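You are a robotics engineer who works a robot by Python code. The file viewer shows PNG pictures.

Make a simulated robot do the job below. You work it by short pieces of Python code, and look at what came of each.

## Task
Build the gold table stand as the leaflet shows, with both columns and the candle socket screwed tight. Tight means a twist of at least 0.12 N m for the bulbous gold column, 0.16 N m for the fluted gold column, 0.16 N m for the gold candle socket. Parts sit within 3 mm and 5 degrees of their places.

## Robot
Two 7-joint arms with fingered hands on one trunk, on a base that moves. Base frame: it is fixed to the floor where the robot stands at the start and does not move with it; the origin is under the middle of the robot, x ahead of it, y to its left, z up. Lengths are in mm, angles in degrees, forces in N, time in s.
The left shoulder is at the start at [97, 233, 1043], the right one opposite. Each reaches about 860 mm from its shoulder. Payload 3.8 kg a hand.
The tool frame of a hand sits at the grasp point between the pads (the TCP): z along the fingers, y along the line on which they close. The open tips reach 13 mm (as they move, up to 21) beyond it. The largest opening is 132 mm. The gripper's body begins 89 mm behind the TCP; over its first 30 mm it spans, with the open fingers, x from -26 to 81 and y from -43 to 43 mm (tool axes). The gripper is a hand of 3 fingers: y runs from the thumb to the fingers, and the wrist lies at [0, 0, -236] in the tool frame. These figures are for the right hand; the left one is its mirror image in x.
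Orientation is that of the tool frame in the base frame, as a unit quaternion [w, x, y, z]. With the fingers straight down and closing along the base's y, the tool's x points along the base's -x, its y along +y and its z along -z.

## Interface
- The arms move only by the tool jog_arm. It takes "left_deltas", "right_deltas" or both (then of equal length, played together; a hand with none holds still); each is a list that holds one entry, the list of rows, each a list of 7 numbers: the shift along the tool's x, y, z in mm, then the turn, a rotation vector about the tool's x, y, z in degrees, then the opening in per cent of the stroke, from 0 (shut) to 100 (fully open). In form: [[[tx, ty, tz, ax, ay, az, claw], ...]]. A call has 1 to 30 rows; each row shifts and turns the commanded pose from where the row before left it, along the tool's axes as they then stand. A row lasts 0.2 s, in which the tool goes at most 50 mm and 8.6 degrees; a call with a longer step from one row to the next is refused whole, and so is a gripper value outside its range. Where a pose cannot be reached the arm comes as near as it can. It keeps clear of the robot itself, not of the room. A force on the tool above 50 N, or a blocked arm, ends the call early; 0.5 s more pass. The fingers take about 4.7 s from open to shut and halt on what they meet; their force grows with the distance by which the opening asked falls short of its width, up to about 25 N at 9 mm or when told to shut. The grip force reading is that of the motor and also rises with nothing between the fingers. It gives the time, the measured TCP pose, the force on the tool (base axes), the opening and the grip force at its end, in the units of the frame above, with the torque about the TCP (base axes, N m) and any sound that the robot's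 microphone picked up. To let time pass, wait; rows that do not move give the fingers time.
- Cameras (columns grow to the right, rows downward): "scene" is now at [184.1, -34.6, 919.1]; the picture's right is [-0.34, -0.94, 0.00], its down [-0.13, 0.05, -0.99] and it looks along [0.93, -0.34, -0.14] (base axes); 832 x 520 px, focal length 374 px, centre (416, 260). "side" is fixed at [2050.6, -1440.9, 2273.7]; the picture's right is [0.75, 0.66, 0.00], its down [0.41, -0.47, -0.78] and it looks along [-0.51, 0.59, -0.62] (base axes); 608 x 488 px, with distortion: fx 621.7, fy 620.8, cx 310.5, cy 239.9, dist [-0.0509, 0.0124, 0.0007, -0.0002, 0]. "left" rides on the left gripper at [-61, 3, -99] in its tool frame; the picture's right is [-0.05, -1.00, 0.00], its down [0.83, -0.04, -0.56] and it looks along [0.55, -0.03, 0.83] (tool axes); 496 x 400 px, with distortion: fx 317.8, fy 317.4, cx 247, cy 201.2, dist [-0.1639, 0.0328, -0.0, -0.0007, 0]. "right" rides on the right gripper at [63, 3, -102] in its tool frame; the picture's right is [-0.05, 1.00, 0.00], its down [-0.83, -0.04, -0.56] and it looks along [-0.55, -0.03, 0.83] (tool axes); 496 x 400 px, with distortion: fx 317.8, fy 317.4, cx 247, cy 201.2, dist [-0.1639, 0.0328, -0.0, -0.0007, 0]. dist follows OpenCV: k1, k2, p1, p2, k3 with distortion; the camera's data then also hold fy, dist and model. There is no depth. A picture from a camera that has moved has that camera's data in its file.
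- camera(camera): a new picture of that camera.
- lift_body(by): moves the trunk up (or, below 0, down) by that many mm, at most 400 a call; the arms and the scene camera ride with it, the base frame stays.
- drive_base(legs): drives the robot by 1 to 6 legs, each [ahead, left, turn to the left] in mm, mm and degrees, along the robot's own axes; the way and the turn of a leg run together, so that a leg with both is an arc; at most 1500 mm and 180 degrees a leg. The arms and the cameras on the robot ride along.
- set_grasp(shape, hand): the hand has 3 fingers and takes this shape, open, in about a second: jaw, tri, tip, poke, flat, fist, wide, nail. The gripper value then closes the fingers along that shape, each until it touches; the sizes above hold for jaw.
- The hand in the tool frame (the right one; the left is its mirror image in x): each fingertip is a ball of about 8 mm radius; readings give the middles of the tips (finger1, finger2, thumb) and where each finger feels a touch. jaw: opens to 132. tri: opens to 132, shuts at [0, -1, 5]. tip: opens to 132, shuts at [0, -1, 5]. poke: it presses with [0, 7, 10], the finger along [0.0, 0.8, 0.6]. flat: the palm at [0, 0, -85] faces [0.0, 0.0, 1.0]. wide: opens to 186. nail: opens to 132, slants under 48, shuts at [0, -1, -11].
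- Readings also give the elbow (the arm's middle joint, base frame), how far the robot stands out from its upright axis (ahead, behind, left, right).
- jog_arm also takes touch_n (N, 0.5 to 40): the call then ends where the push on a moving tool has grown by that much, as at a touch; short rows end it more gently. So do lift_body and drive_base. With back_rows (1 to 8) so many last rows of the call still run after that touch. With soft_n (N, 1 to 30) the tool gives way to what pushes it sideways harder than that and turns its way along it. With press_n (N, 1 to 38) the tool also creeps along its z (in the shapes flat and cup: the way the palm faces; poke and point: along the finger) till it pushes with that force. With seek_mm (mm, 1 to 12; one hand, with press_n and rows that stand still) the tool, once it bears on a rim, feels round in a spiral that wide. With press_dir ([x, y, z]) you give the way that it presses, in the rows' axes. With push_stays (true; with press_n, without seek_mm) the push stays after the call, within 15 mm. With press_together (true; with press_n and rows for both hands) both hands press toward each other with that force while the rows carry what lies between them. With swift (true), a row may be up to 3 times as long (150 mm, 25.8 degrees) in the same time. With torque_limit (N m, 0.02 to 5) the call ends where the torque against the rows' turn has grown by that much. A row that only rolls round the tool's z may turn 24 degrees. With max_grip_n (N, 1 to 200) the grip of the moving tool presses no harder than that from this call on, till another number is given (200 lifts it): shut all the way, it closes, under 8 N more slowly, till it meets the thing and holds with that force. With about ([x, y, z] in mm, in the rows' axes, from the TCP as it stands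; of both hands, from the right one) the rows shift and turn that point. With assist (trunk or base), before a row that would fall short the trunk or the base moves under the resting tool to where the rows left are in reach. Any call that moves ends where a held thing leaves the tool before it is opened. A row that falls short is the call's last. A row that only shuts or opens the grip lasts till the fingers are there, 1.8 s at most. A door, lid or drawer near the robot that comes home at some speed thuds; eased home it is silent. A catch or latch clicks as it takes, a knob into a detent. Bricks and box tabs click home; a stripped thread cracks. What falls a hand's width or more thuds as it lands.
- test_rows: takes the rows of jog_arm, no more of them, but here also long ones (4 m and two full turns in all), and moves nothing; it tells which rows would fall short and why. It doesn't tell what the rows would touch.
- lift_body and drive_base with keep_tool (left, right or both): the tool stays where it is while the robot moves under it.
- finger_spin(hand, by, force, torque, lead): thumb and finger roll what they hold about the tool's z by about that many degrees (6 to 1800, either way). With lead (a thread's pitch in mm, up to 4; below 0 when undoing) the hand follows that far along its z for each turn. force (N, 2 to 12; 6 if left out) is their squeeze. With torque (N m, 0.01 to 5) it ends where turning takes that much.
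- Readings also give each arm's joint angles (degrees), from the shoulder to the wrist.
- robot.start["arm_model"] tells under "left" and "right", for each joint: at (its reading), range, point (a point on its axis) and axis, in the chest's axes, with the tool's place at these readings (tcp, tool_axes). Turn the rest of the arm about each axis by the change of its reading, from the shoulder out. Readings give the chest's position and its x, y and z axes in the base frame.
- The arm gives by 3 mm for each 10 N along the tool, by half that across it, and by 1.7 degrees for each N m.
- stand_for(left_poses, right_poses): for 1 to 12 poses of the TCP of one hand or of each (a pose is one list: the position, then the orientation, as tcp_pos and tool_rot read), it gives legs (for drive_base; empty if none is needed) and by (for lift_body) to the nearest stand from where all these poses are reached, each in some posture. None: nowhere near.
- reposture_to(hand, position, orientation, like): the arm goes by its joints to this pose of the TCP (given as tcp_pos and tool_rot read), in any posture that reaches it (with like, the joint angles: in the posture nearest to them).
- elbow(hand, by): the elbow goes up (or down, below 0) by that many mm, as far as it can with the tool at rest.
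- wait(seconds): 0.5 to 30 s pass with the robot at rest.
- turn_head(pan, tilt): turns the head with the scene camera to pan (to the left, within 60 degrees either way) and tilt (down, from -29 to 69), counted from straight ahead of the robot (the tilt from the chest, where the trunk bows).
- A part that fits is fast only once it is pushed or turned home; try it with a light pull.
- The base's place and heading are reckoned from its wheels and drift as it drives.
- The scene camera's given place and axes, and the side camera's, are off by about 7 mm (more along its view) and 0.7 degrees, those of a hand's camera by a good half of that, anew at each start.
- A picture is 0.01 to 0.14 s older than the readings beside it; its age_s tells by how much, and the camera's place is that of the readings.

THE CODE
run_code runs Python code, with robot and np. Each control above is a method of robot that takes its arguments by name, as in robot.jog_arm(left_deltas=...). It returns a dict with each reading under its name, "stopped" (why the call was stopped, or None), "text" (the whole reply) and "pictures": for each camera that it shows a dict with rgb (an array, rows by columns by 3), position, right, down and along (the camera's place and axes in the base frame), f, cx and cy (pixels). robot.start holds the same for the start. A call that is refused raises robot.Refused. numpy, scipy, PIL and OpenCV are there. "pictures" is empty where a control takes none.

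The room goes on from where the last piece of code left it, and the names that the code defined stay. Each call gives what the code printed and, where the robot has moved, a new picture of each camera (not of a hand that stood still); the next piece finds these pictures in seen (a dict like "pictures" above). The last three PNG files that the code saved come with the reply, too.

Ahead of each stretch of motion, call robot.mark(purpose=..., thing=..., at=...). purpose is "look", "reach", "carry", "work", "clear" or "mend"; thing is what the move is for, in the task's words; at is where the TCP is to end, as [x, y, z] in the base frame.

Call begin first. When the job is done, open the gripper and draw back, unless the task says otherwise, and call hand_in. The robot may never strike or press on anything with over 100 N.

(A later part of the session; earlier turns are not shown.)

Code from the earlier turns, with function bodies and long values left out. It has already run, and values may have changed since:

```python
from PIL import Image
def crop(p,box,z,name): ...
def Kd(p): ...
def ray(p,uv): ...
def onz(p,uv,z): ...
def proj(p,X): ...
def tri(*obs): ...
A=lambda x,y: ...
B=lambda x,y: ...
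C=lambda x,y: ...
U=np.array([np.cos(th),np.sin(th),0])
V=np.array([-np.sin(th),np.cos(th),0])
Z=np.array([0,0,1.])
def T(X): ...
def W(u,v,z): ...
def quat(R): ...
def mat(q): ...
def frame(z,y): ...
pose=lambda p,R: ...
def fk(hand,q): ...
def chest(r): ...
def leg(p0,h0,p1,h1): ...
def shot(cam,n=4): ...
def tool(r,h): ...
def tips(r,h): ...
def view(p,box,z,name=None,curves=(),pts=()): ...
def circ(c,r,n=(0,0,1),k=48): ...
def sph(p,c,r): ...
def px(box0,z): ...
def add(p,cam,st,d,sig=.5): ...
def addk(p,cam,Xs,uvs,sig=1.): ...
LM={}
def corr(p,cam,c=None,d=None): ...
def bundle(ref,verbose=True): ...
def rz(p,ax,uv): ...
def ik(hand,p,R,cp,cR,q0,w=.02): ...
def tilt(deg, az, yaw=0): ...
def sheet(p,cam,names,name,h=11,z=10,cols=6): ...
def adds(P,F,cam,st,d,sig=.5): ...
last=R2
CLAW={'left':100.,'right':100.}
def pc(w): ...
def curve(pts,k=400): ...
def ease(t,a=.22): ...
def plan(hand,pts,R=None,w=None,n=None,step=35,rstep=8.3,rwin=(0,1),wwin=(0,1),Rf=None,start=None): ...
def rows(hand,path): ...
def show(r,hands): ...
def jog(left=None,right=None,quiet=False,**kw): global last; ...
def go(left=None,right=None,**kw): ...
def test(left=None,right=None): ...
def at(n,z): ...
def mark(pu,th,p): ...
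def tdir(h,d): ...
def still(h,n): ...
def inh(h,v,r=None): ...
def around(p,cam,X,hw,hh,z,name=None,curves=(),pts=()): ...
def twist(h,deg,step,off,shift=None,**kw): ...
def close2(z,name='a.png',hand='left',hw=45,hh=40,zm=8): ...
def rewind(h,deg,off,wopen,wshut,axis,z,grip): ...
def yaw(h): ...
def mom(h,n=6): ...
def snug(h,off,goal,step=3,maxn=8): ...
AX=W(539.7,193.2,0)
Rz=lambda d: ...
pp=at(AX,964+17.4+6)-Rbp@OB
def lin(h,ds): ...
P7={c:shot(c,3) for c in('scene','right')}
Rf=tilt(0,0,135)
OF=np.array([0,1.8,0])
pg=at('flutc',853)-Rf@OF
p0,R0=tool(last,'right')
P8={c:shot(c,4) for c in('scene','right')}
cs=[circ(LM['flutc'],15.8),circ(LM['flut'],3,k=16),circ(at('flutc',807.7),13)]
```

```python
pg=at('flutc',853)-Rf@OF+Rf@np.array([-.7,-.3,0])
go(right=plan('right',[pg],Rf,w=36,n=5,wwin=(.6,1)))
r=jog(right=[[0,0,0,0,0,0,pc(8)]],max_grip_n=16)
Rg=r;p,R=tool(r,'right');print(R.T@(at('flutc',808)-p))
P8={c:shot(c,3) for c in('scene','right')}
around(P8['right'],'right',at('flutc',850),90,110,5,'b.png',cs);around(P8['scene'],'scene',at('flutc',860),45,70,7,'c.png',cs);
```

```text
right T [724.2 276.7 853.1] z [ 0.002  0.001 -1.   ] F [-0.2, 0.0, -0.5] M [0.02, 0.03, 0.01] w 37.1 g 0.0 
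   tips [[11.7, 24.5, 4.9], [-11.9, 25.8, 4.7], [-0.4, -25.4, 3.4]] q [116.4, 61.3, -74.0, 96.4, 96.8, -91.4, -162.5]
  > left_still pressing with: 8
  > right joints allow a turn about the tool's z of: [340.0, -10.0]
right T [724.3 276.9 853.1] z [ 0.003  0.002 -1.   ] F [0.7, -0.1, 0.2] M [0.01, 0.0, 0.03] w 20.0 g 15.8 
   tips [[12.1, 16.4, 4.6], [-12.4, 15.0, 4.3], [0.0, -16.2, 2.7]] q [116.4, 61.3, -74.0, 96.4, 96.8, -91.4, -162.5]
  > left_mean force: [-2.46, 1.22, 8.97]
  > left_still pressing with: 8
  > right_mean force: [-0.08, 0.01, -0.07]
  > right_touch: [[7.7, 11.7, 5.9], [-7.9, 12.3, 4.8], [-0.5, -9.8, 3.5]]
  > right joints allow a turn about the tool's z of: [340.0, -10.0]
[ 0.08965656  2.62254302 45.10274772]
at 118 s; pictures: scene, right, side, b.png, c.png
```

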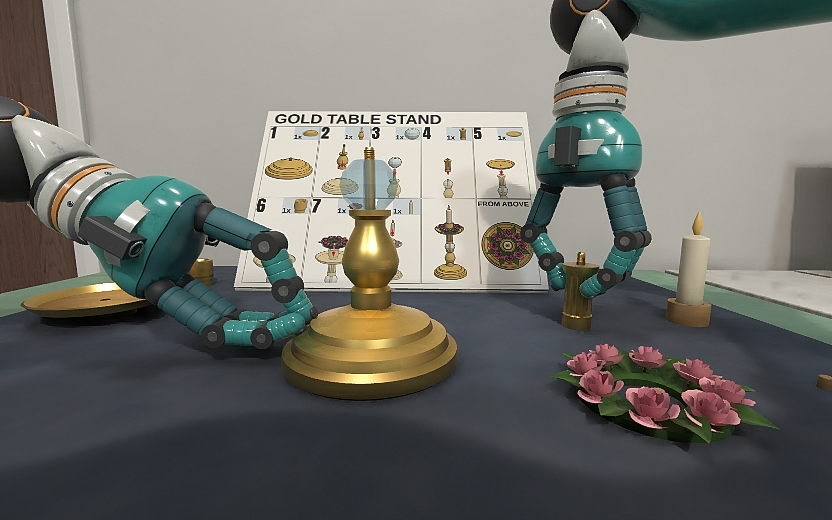

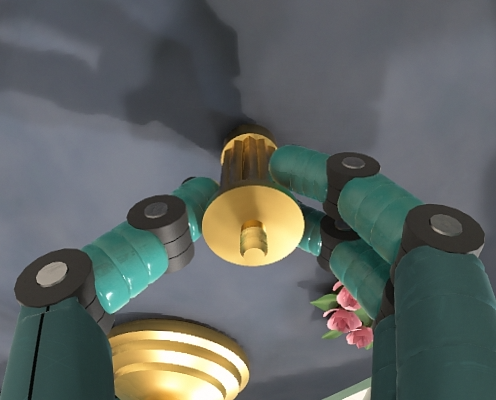

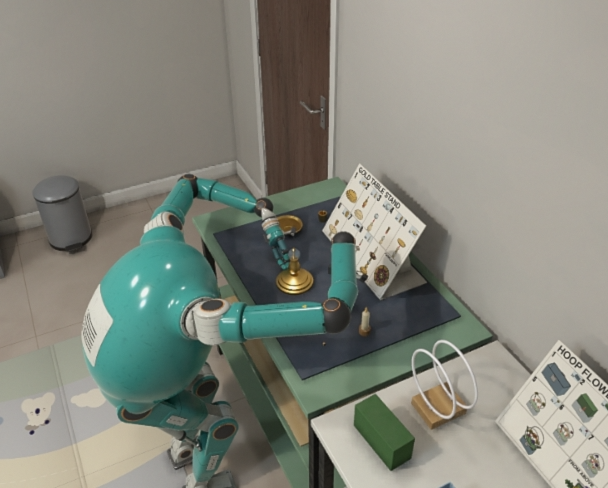

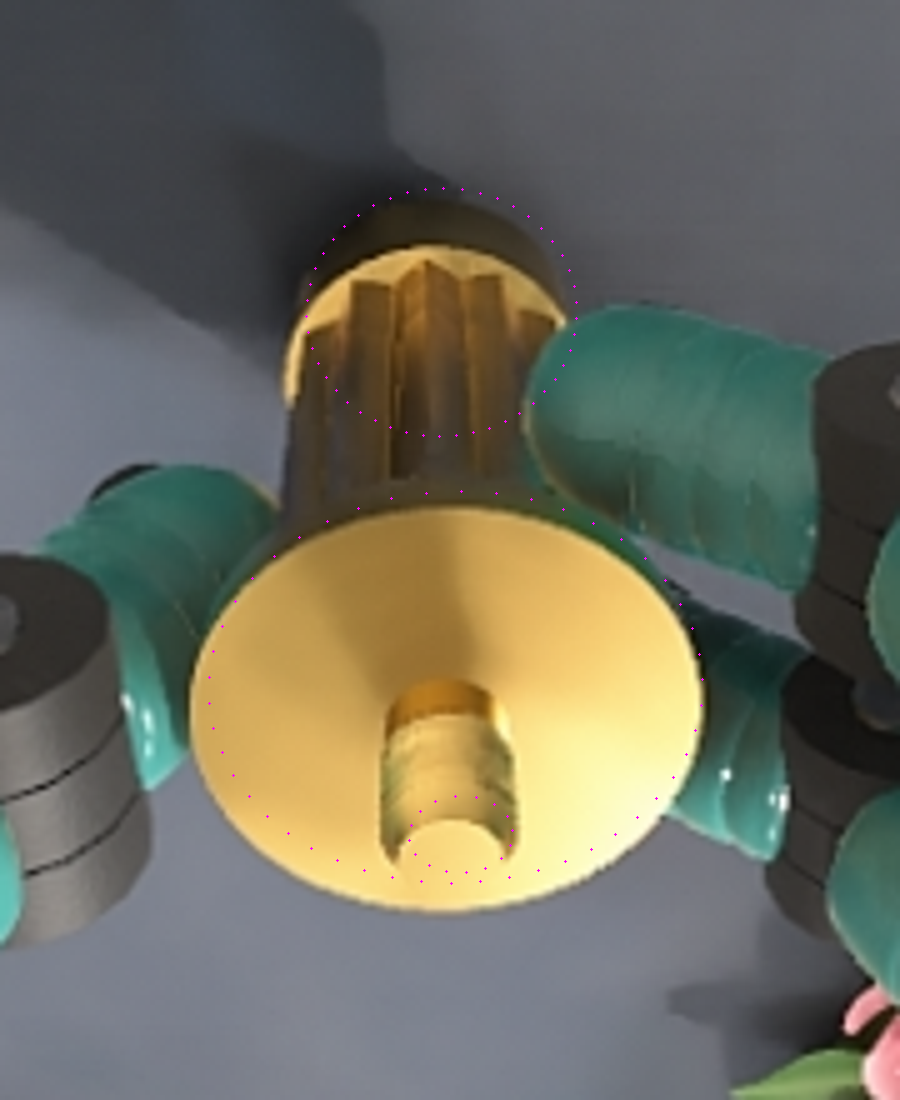

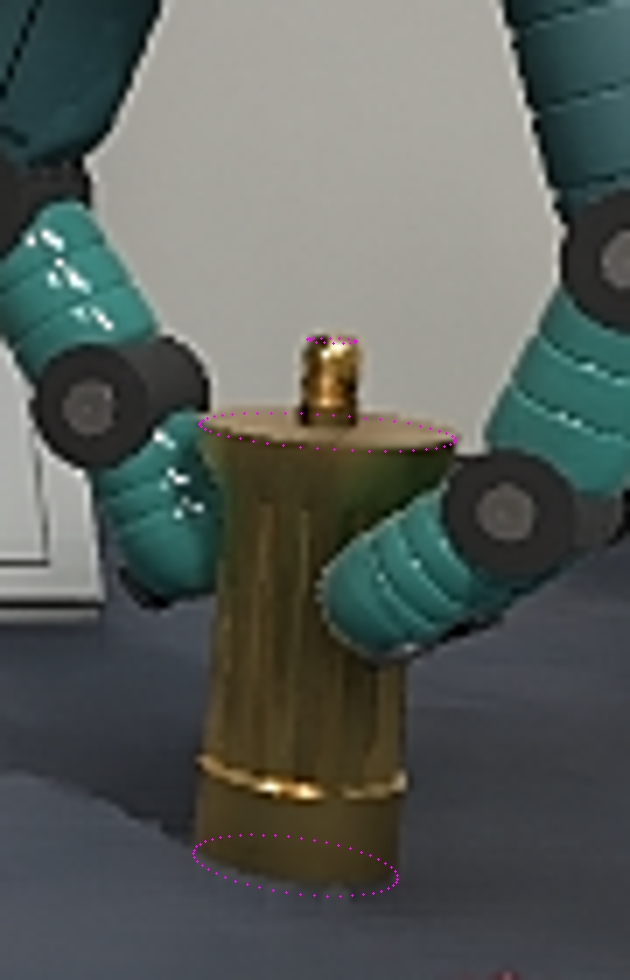

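```python
OF=np.array([-.3,1.9,0]);AX=W(539.7,193.4,0);Rp=tilt(0,0,158);pp=at(AX,964+44.7+5)-Rp@OF;p0=tool(last,'right')[0]
mark('carry','fluted gold column',pp)
r=go(right=plan('right',[p0+40*Z,p0+190*Z,pp+40*Z,pp],Rp,n=16,rwin=(.2,.9)))
def colcheck(h,off,zb,zt,rb,rt,ztop):
    P={c:shot(c,4) for c in('scene',h)}
    b=inh(h,[*off[:2],zb]);t=inh(h,[*off[:2],zt]);print('bottom',T(b),'top',T(t),'axis',T(AX))
    cs=[circ(b,rb),circ(t,rt),circ(at(AX,ztop),3,k=16),circ(at(AX,920.3),14.7),circ(at(AX,819.8),64.2,k=120)]
    around(P['scene'],'scene',at(AX,ztop+20),50,85,6,'a.png',cs);view(corr(P[h],h),(150,20,350,280),4.5,'b.png',cs);return P
P=colcheck('right',OF,44.7,-16,13,15.9,964)
```

```text
right T [ 538.2  195.2 1013.6] z [-0.001 -0.004 -1.   ] F [0.4, -0.6, -0.9] M [0.02, -0.01, 0.02] w 19.4 g 15.7 
   tips [[12.1, 16.4, 4.6], [-11.4, 16.3, 5.3], [0.0, -16.2, 2.7]] q [137.9, 36.5, -67.4, 83.7, 109.5, -104.8, -164.9]
  > left_still pressing with: 8
  > right_touch: [[8.8, 12.7, 4.8], [-7.8, 12.1, 4.9], [0.3, -10.3, 2.6]]
  > right joints allow a turn about the tool's z of: [350.0, -10.0]
bottom [539.8 194.  968.9] top [ 539.9  194.3 1029.6] axis [539.7 193.4   0. ]
at 122 s; pictures: scene, right, side, a.png, b.png
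```

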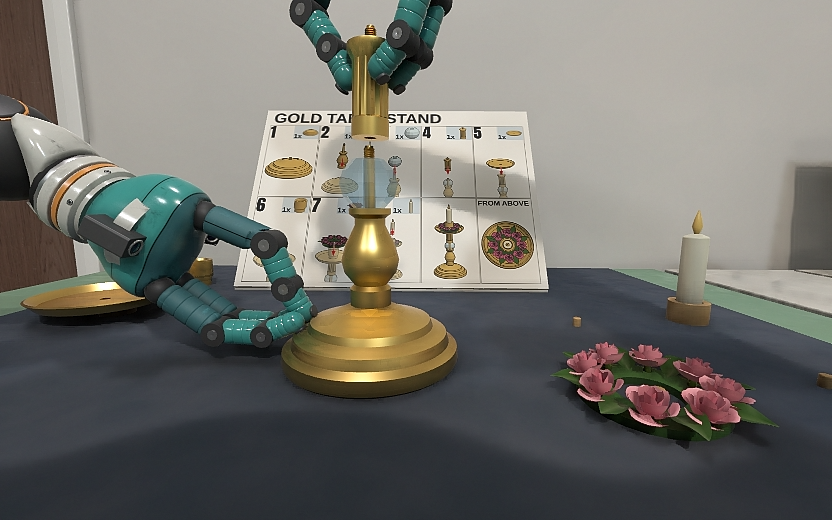

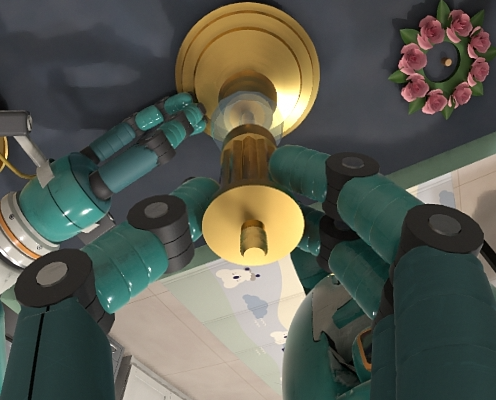

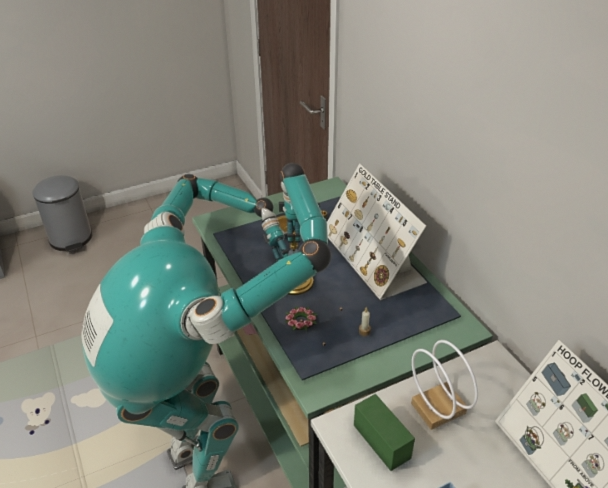

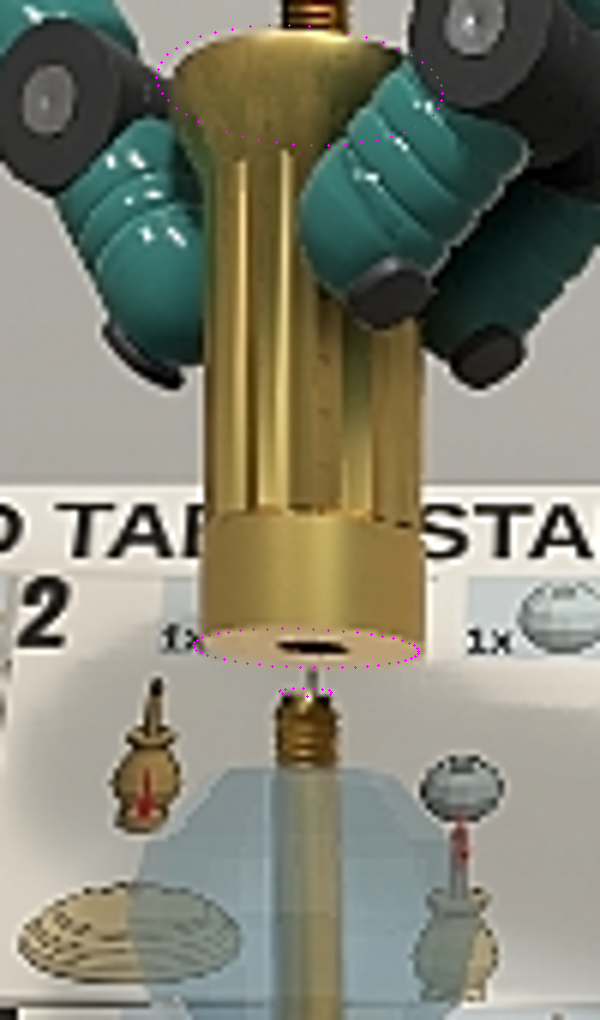

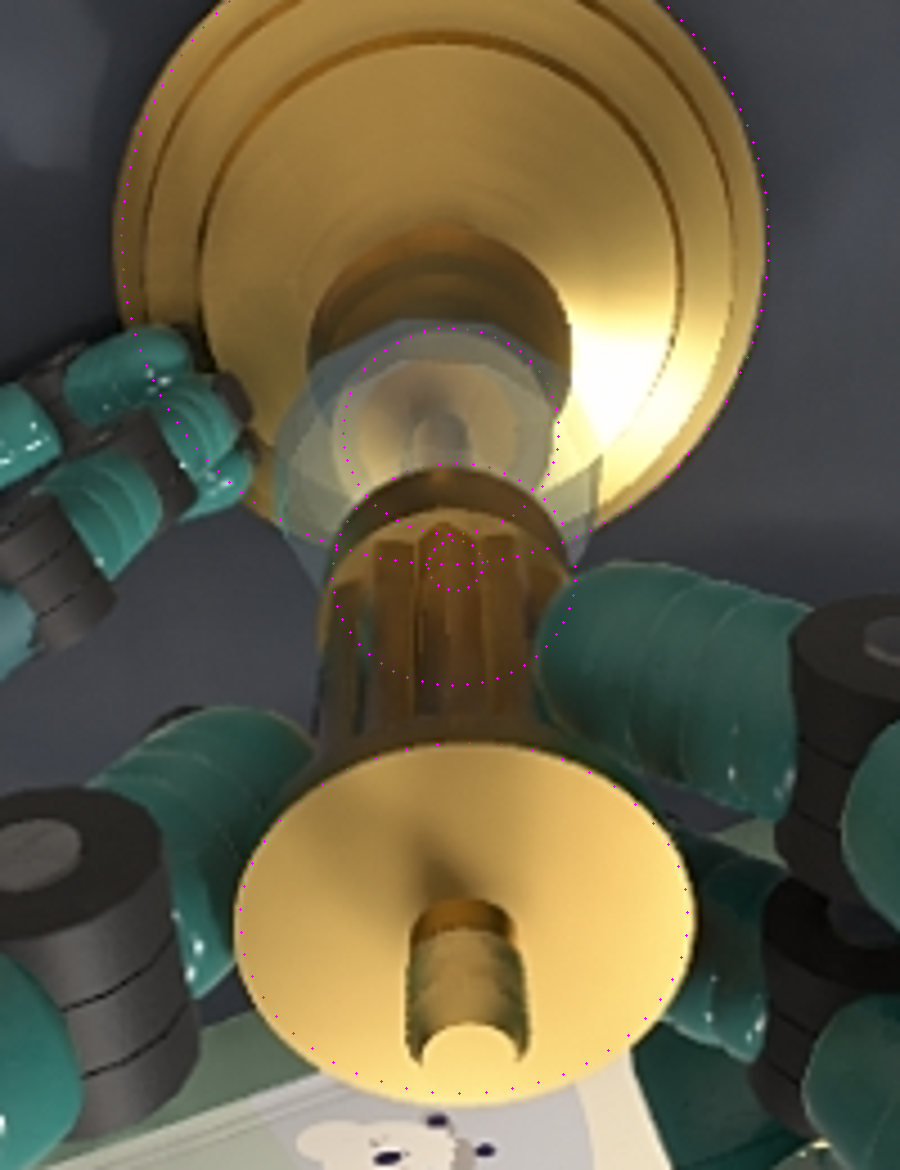

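```python
mark('carry','fluted gold column',pp-8.5*Z)
r=jog(right=lin('right',[-.8*U-.6*V-1.5*Z,-3*Z,-2*Z]),touch_n=3)
r=jog(right=still('right',4),press_n=3)
P=colcheck('right',OF,44.7,-16,13,15.9,964)
```

```text
right T [ 537.5  194.  1008.2] z [-0.001 -0.004 -1.   ] F [-0.7, 0.5, -1.3] M [-0.01, 0.02, 0.02] w 19.4 g 16.5 
   tips [[12.1, 16.4, 4.6], [-11.4, 16.3, 5.3], [0.0, -16.2, 2.7]] q [137.3, 36.5, -67.5, 84.4, 109.1, -104.2, -164.4]
  > left_still pressing with: 8
  > right_touch: [[8.3, 11.8, 4.7], [-8.5, 12.3, 5.7], [0.2, -9.6, 3.6]]
  > right joints allow a turn about the tool's z of: [350.0, -10.0]
right T [ 537.9  193.1 1003.9] z [-0.001 -0.001 -1.   ] F [0.7, -1.6, 3.8] M [-0.01, -0.02, 0.02] w 19.4 g 15.5 
   tips [[12.1, 16.4, 4.6], [-12.2, 15.6, 3.9], [0.0, -16.2, 2.7]] q [136.9, 36.5, -67.5, 84.8, 108.8, -103.9, -164.3]
  > left_mean force: [-0.23, 1.35, 7.25]
  > left_still pressing with: 8
  > right_mean force: [-0.29, -0.93, -0.27]
  > right_touch: [[7.9, 12.0, 5.6], [-7.7, 11.5, 5.0], [0.0, -10.7, 3.7]]
  > right joints allow a turn about the tool's z of: [350.0, -10.0]
bottom [539.5 192.1 959.2] top [ 539.6  192.2 1019.9] axis [539.7 193.4   0. ]
at 124 s; pictures: scene, right, side, a.png, b.png
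```

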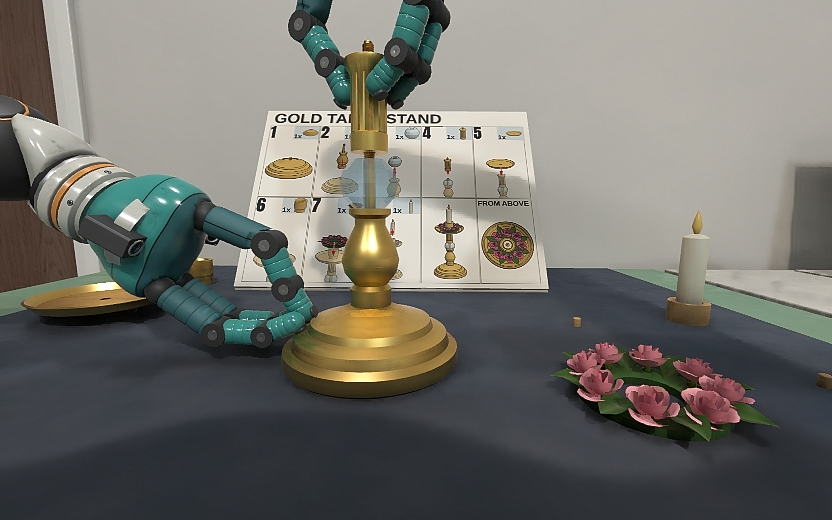

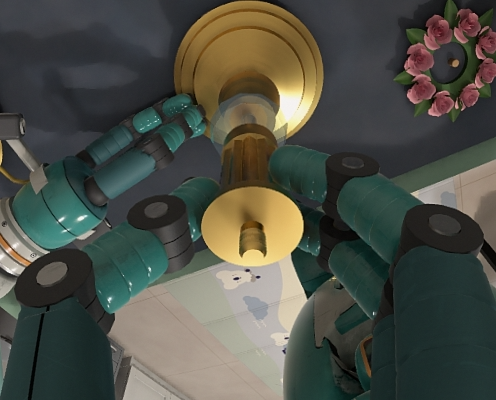

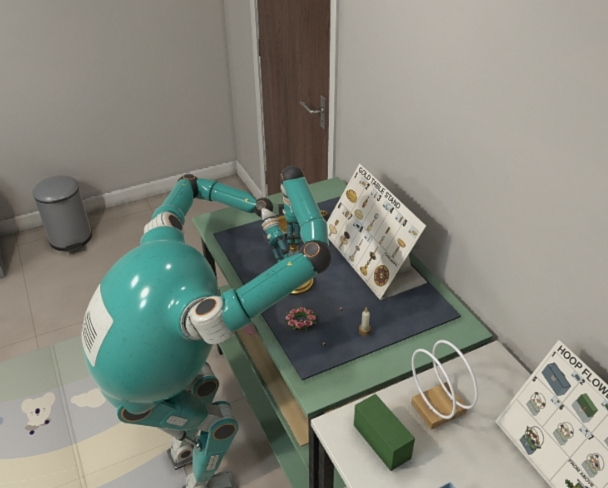

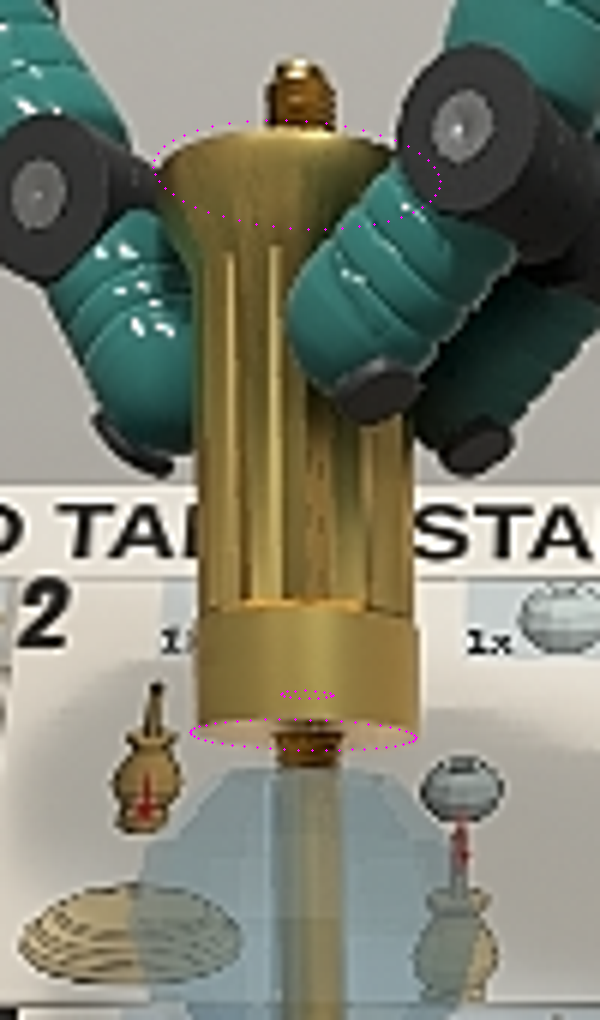

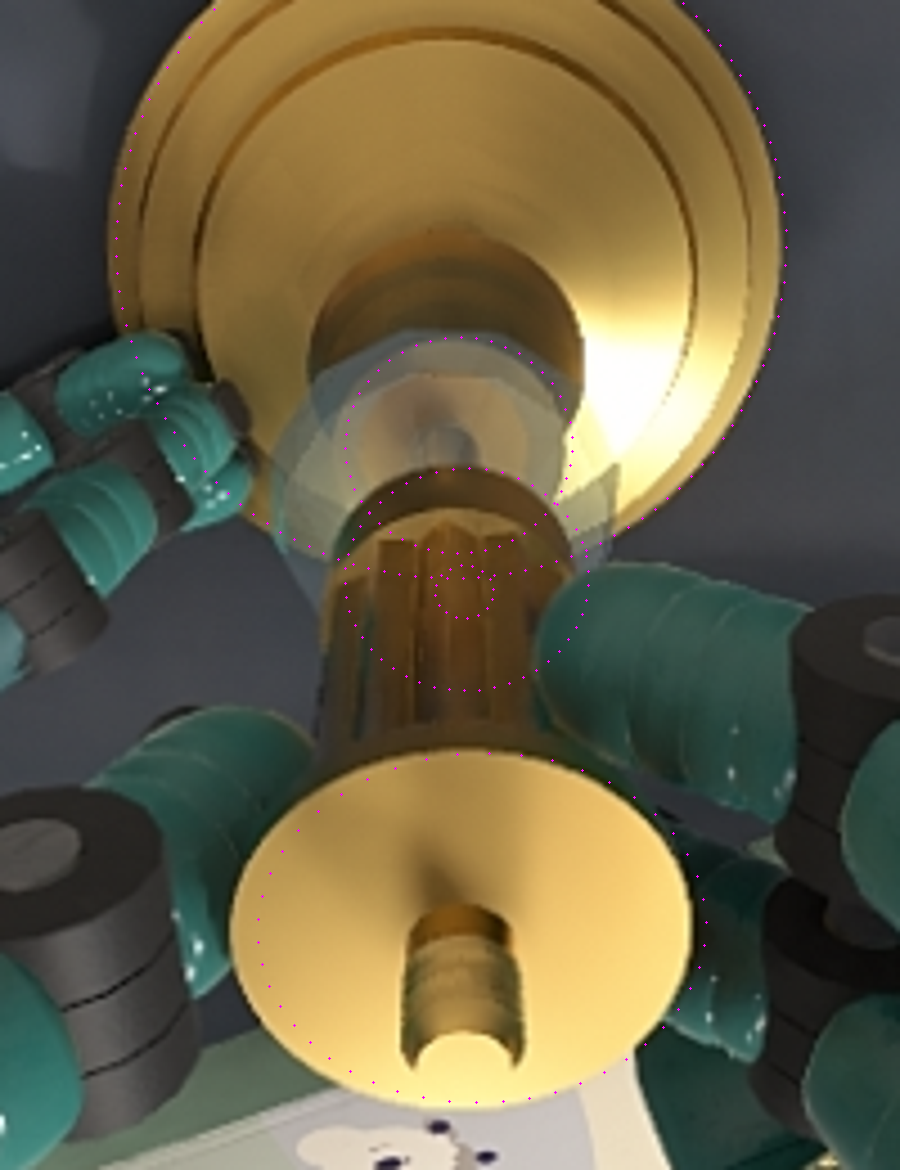

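```python
OF=np.array([-.2,1.6,0]);AX=W(539.2,192.8,0)
mark('work','fluted gold column',at(AX,1000))
r=twist('right',338,17,OF,press_n=3,torque_limit=0.15);print(yaw('right'))
if not r['stopped']:
    a1,_=around(shot('scene',3),'scene',at(AX,985),40,70,6)
    Image.fromarray(a1).save('a.png')
    r=rewind('right',338,OF,30,8,AX,1003,16);print(yaw('right'))
    r=twist('right',338,17,OF,press_n=2,torque_limit=0.15);print(yaw('right'))
    a2,_=around(shot('scene',3),'scene',at(AX,985),40,70,6);Image.fromarray(np.hstack([a1,a2])).save('a.png')
```

```text
right T [ 537.1  192.3 1002.6] z [ 0.  0. -1.] F [0.8, -2.1, 2.9] M [-0.03, -0.05, -0.02] w 18.5 g 16.0 
   tips [[11.7, 15.4, 4.7], [-12.2, 15.6, 3.9], [0.0, -16.2, 2.7]] q [156.0, 39.2, -96.9, 85.5, 128.0, -85.5, 164.3]
  > left_still pressing with: 8
  > right_touch: [[7.6, 11.8, 4.8], [-7.9, 10.8, 4.2], [-0.3, -9.7, 3.2]]
  > right joints allow a turn about the tool's z of: [20.0, -340.0]
179.9
right T [ 538.1  195.  1003.7] z [ 0.001 -0.001 -1.   ] F [0.4, -0.2, -0.1] M [-0.01, -0.04, 0.02] w 20.8 g 11.1 
   tips [[11.7, 15.4, 4.7], [-11.9, 17.4, 4.8], [-0.3, -16.8, 3.4]] q [135.3, 35.9, -65.4, 85.0, 107.0, -105.4, -163.9]
  > left_still pressing with: 8
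  > right_touch: [[6.5, 11.1, 5.4], [-8.1, 13.5, 5.1], [0.2, -9.5, 2.4]]
  > right joints allow a turn about the tool's z of: [350.0, -10.0]
158.0
right T [ 538.1  193.3 1001.9] z [ 0.003  0.001 -1.   ] F [0.0, 1.0, 0.2] M [-0.02, 0.01, 0.05] w 18.8 g 15.6 
   tips [[11.9, 14.8, 4.0], [-12.5, 17.5, 5.1], [-0.3, -16.8, 3.4]] q [152.9, 39.4, -92.7, 85.6, 124.7, -87.8, 166.1]
  > left_still pressing with: 8
  > right_touch: [[7.8, 9.7, 3.5], [-8.4, 12.2, 4.5], [-1.0, -10.8, 2.4]]
  > right joints allow a turn about the tool's z of: [20.0, -340.0]
179.8
at 139 s; pictures: scene, right, side, a.png
```

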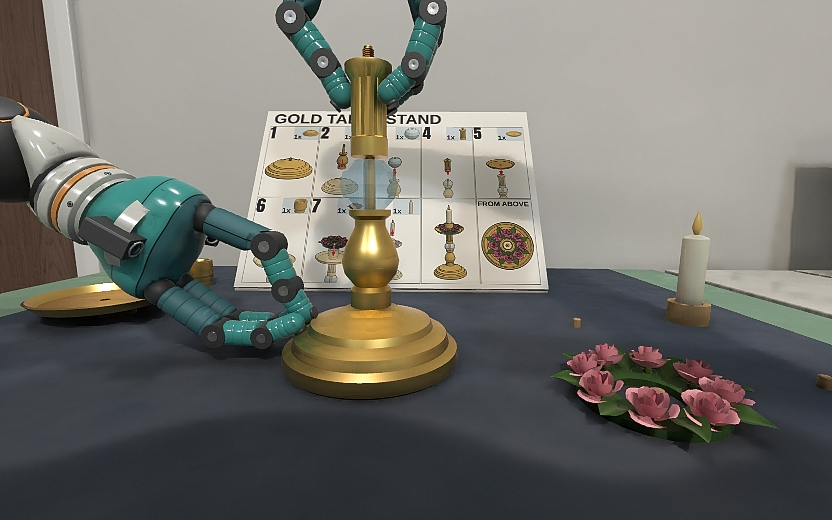

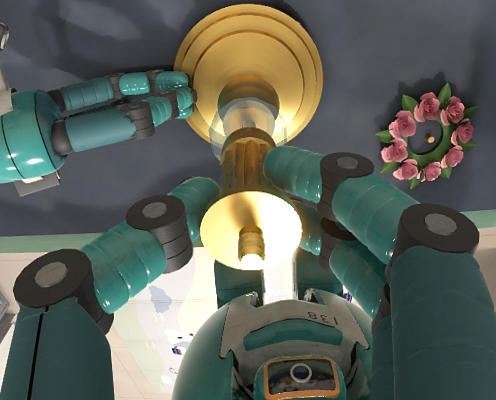

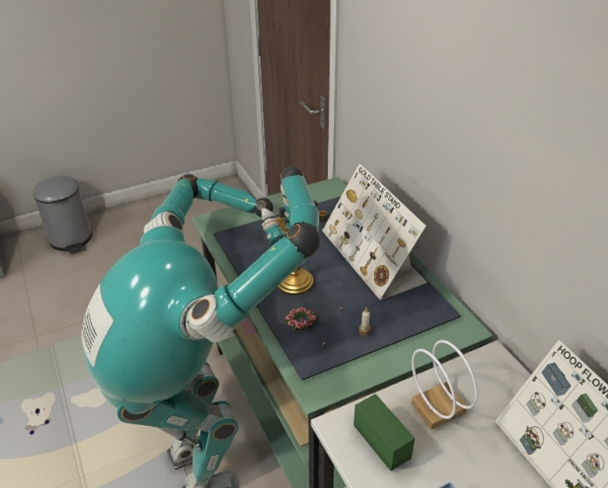

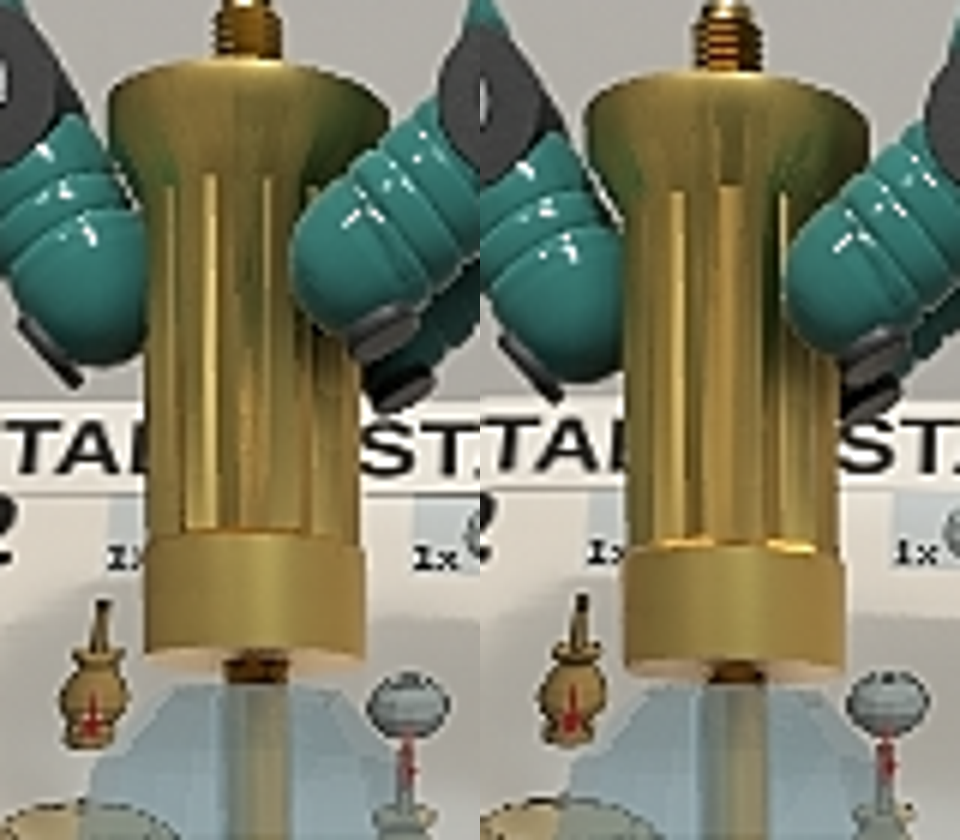

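```python
r=rewind('right',342,OF,30,8,AX,1002,16);print(yaw('right'))
r=twist('right',352,17,OF,press_n=2,torque_limit=0.15);print(yaw('right'))
a1,_=around(shot('scene',4),'scene',at(AX,958),30,25,14);Image.fromarray(a1).save('a.png')
```

```text
right T [ 537.8  193.4 1000.2] z [-0.003 -0.003 -1.   ] F [0.4, -1.3, 0.4] M [0.0, -0.02, 0.03] w 21.0 g 15.8 
   tips [[12.0, 15.7, 3.5], [-12.5, 17.5, 5.1], [0.7, -15.4, 2.3]] q [136.3, 36.5, -67.3, 85.3, 108.3, -103.7, -168.0]
  > left_still pressing with: 8
  > right_touch: [[7.9, 11.3, 4.0], [-8.2, 11.5, 5.5], [-0.5, -9.9, 2.6]]
  > right joints allow a turn about the tool's z of: [360.0, 0.0]
161.5
right T [538.2 193.8 999.5] z [-0.004  0.001 -1.   ] F [-1.1, -1.1, -0.5] M [0.0, 0.02, 0.0] w 20.7 g 16.3 
   tips [[12.0, 15.7, 3.5], [-12.4, 16.4, 4.8], [-0.1, -16.7, 2.7]] q [156.2, 39.2, -97.8, 85.9, 128.3, -84.5, 173.8]
  > left_still pressing with: 8
  > right_touch: [[8.8, 11.8, 4.1], [-7.8, 11.8, 5.6], [-0.3, -9.9, 3.0]]
  > right joints allow a turn about the tool's z of: [10.0, -350.0]
170.1
at 149 s; pictures: scene, right, side, a.png
```

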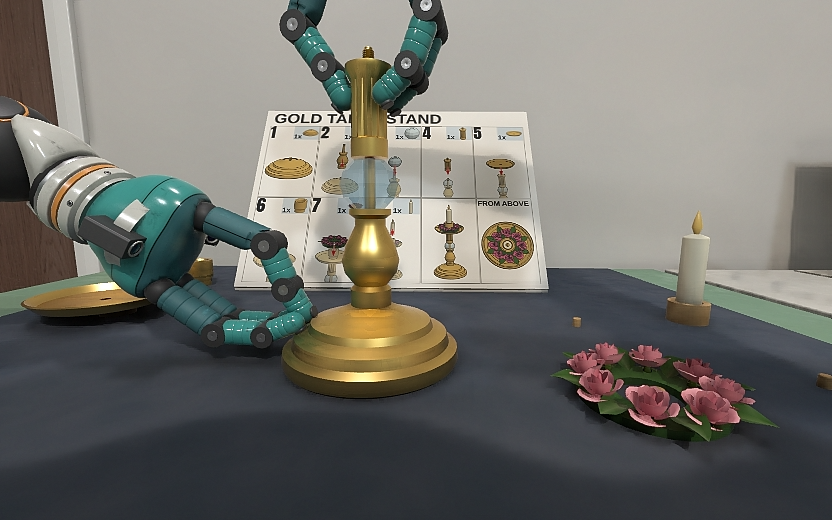

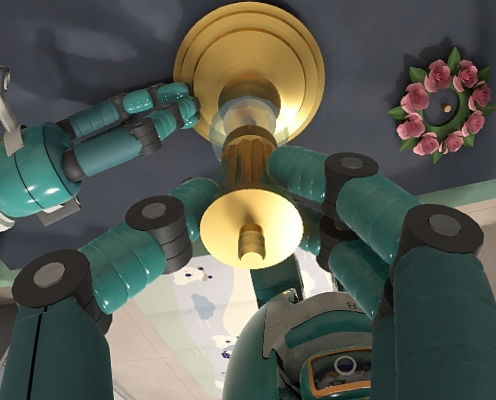

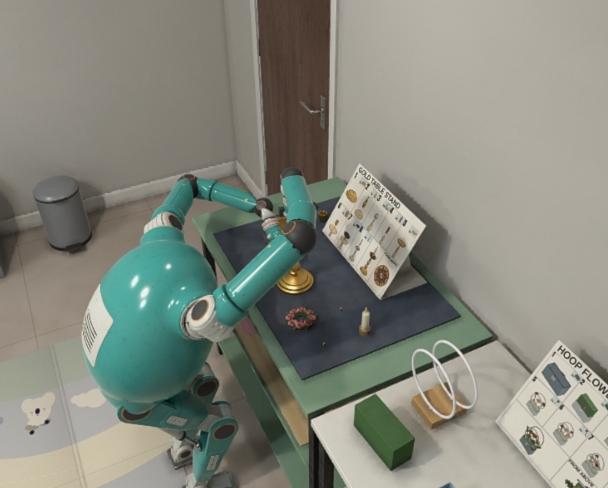

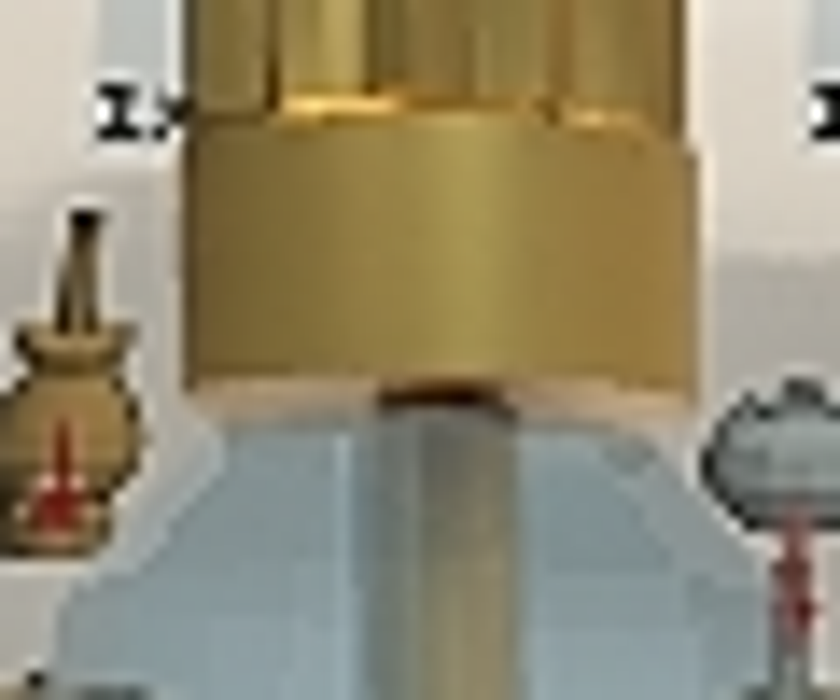

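```python
r=rewind('right',350,OF,30,8,AX,1001,16);print(yaw('right'))
r=twist('right',350,12,OF,press_n=2,torque_limit=0.12);print(yaw('right'))
a1,_=around(shot('scene',4),'scene',at(AX,958),30,25,14);Image.fromarray(a1).save('a.png')
```

```text
right T [ 537.6  194.  1001.2] z [ 0.004 -0.001 -1.   ] F [0.6, -1.8, 0.2] M [-0.02, -0.02, 0.01] w 20.7 g 11.6 
   tips [[11.5, 18.0, 4.4], [-12.0, 17.4, 4.5], [0.4, -16.0, 3.1]] q [135.2, 35.7, -65.5, 85.1, 106.9, -105.3, -165.6]
  > left_still pressing with: 8
  > right_touch: [[7.4, 13.2, 3.9], [-7.9, 12.2, 5.6], [-0.1, -9.2, 2.8]]
  > right joints allow a turn about the tool's z of: [360.0, 0.0]
159.9
right T [535.8 193.4 999.9] z [ 0.004  0.002 -1.   ] F [-0.1, -0.9, 0.2] M [0.03, -0.05, 0.03] w 21.6 g 11.2 
   tips [[12.2, 16.6, 4.1], [-12.3, 15.4, 4.0], [0.2, -15.1, 2.3]] q [157.3, 38.7, -99.4, 85.7, 129.4, -83.9, 173.7]
  > left_still pressing with: 8
  > right_touch: [[8.1, 13.5, 4.7], [-8.5, 11.8, 3.5], [0.1, -9.6, 3.5]]
  > right joints allow a turn about the tool's z of: [10.0, -360.0]
169.5
at 161 s; pictures: scene, side, a.png
```

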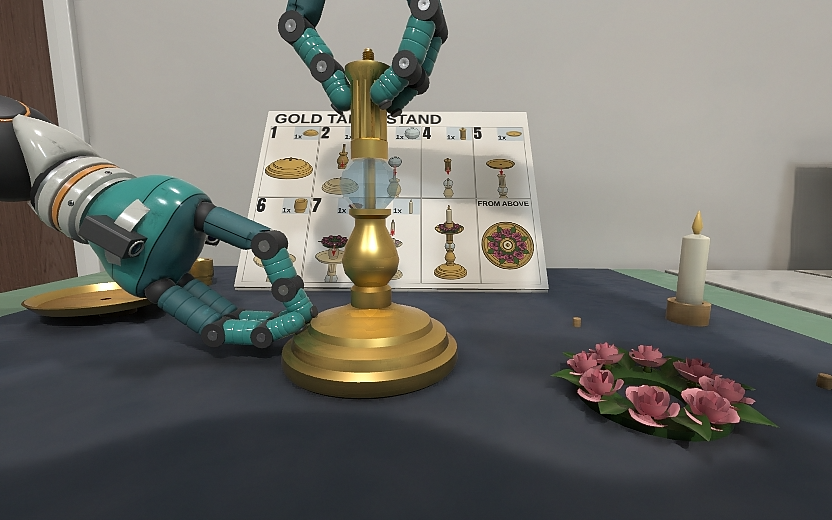

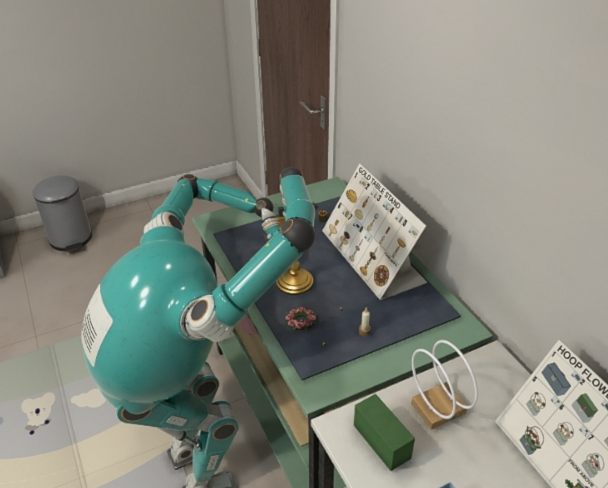

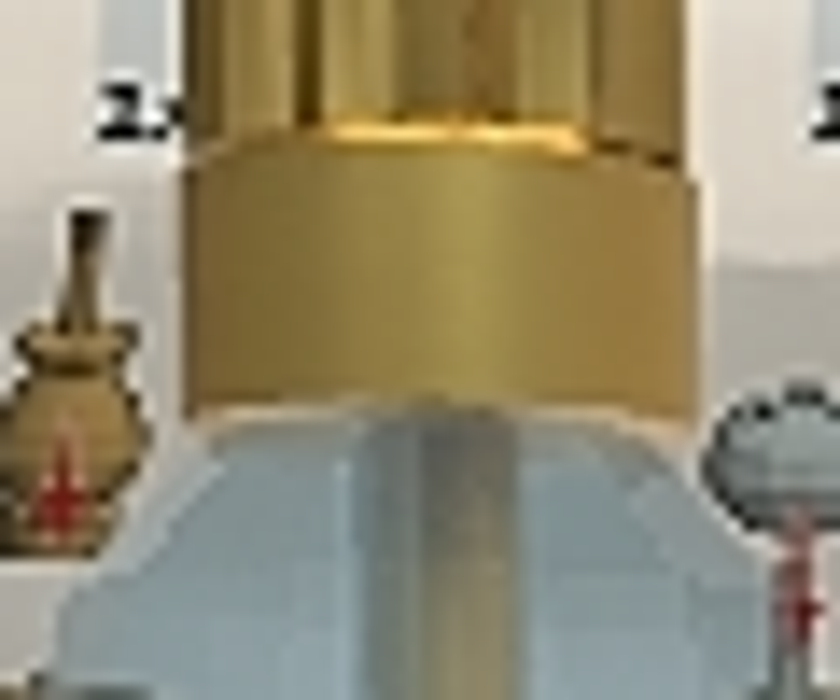

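```python
r=rewind('right',150,OF,30,6,AX,1000,20);print(yaw('right'))
r=twist('right',140,4.7,OF,torque_limit=0.14);print(yaw('right'))
if r['stopped']: r=snug('right',OF,0.21,3,3)
a1,_=around(shot('scene',4),'scene',at(AX,958),30,25,14);Image.fromarray(a1).save('a.png')
```

```text
right T [540.8 194.5 998.3] z [ 0.001 -0.002 -1.   ] F [-0.1, -2.3, -0.3] M [0.02, 0.05, -0.02] w 19.0 g 20.3 
   tips [[12.3, 15.2, 4.9], [-12.0, 15.0, 3.7], [-0.1, -16.6, 3.0]] q [141.8, 39.1, -76.5, 86.8, 114.1, -97.3, 31.9]
  > left_still pressing with: 8
  > right_touch: [[7.8, 12.6, 4.5], [-7.6, 10.4, 4.0], [-0.5, -11.0, 2.6]]
  > right joints allow a turn about the tool's z of: [160.0, -210.0]
-40.2
right T [538.6 192.1 997.9] z [ 0.001  0.002 -1.   ] F [0.5, -2.5, -0.2] M [-0.01, 0.0, 0.08] w 18.3 g 19.8 
   tips [[12.3, 14.2, 4.9], [-12.4, 14.2, 4.9], [-0.1, -16.6, 3.0]] q [152.9, 39.7, -92.8, 86.6, 124.6, -87.2, 129.5]
  > left_still pressing with: 8
  > right_touch: [[9.2, 11.6, 5.3], [-8.3, 11.1, 5.0], [0.6, -11.0, 4.4]]
  > right joints allow a turn about the tool's z of: [50.0, -310.0]
  > stopped in row 23 (right hand): the torque grew by the amount asked; the commanded pose is now the measured one
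-143.2
-146.0 M [-0.01, -0.04, 0.19] F [-1.0, -2.4, -0.6] other [-1.8, 2.5, 9.4] [-0.02, -0.04, 0.03] []
-148.6 M [-0.01, 0.01, 0.17] F [0.1, -2.0, 0.1] other [-1.2, 1.5, 8.5] [-0.05, -0.1, -0.01] []
-151.6 M [0.0, -0.05, 0.22] F [-0.1, -2.8, 0.7] other [-1.4, 0.7, 8.7] [-0.04, -0.06, 0.02] []
at 174 s; pictures: scene, right, side, a.png
```

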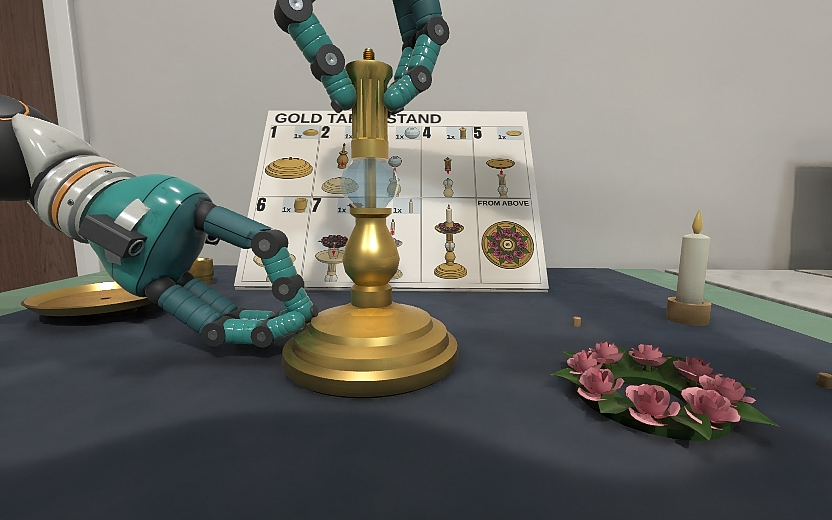

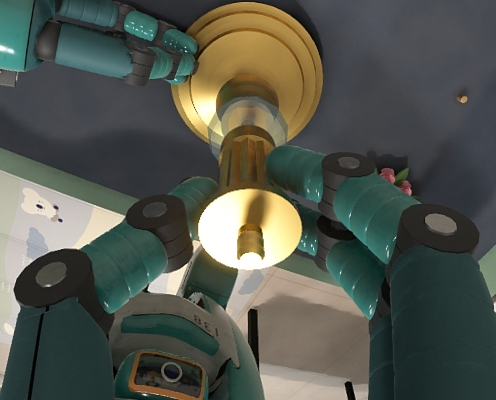

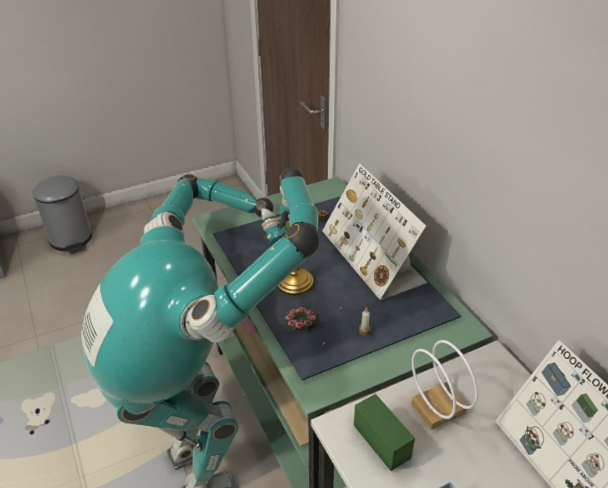

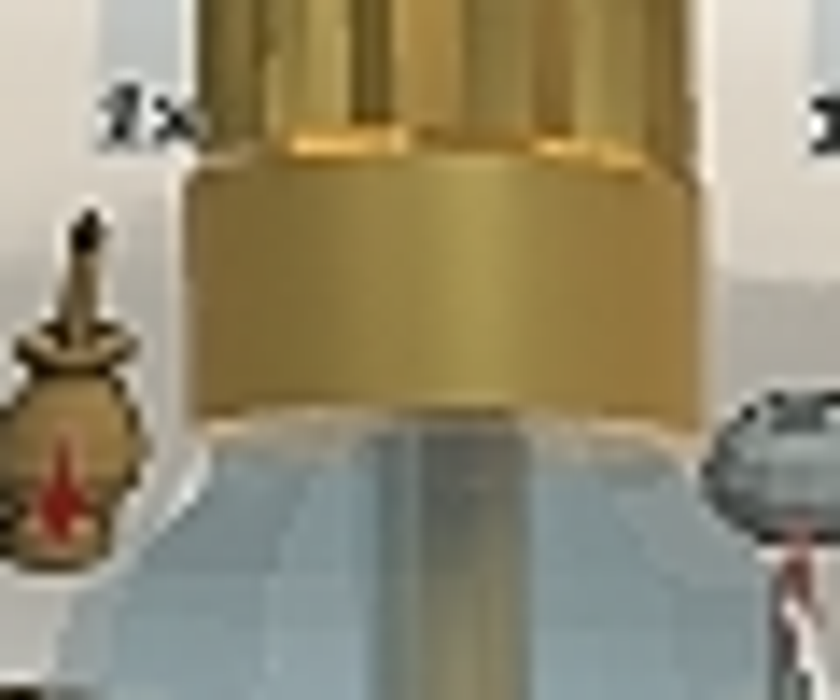

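```python
r=snug('right',OF,0.22,4,1);print(r['text'])
```

```text
-155.9 M [0.03, -0.07, 0.18] F [-1.0, -1.8, -0.3] other [-1.0, 3.0, 8.5] [-0.03, -0.08, 0.01] []
clock: 174.4
left_tcp_pos: [914.5, -267.9, 842.8]
left_tool_rot: [0.281, -0.479, 0.719, -0.417]
left_wrist_force: [-1.0, 3.0, 8.5]
left_still pressing with: 8
left_moment: [-0.03, -0.08, 0.01]
left_gripper_width: 0.0
left_grip_force: 5.2
left_shape: jaw
left_fingertips: [[-12.5, 3.3, 2.9], [12.3, 2.6, 3.7], [-0.4, -3.6, 4.0]]
left_joint angles: [71.1, 79.9, -46.0, 114.3, -47.9, 45.3, -63.6]
left_elbow: [453.5, -306.1, 985.9]
right_tcp_pos: [966.0, -289.1, 997.8]
right_tool_rot: [0.0, 0.698, 0.716, 0.0]
right_wrist_force: [-1.0, -1.8, -0.3]
right_moment: [0.03, -0.07, 0.18]
right_gripper_width: 18.0
right_grip_force: 20.4
right_shape: jaw
right_fingertips: [[12.3, 14.2, 4.9], [-12.4, 14.2, 4.9], [-0.1, -16.6, 3.0]]
right_touch: [[7.8, 11.4, 5.2], [-7.7, 10.7, 5.4], [-0.5, -10.8, 3.1]]
right_joint angles: [153.9, 39.6, -94.4, 86.4, 125.7, -86.3, 141.5]
right_elbow: [1190.1, -489.4, 1235.3]
right joints allow a turn about the tool's z of: [40.0, -320.0]
trunk travel left (down, up): [-336.0, 146.0]
robot x, y, heading: [831.1, -731.1, 68.2]
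stands out: [551.0, 281.0, 582.0, 307.0]
chest position: [850.5, -686.6, 1034.8]
chest axes: [[0.3196, 0.8029, -0.5031], [-0.9291, 0.3698, -0.0001], [0.186, 0.4675, 0.8642]]
head pan, tilt: [-0.1, 7.9]
stops so far: 1
at 174 s; pictures: scene, right, side
```

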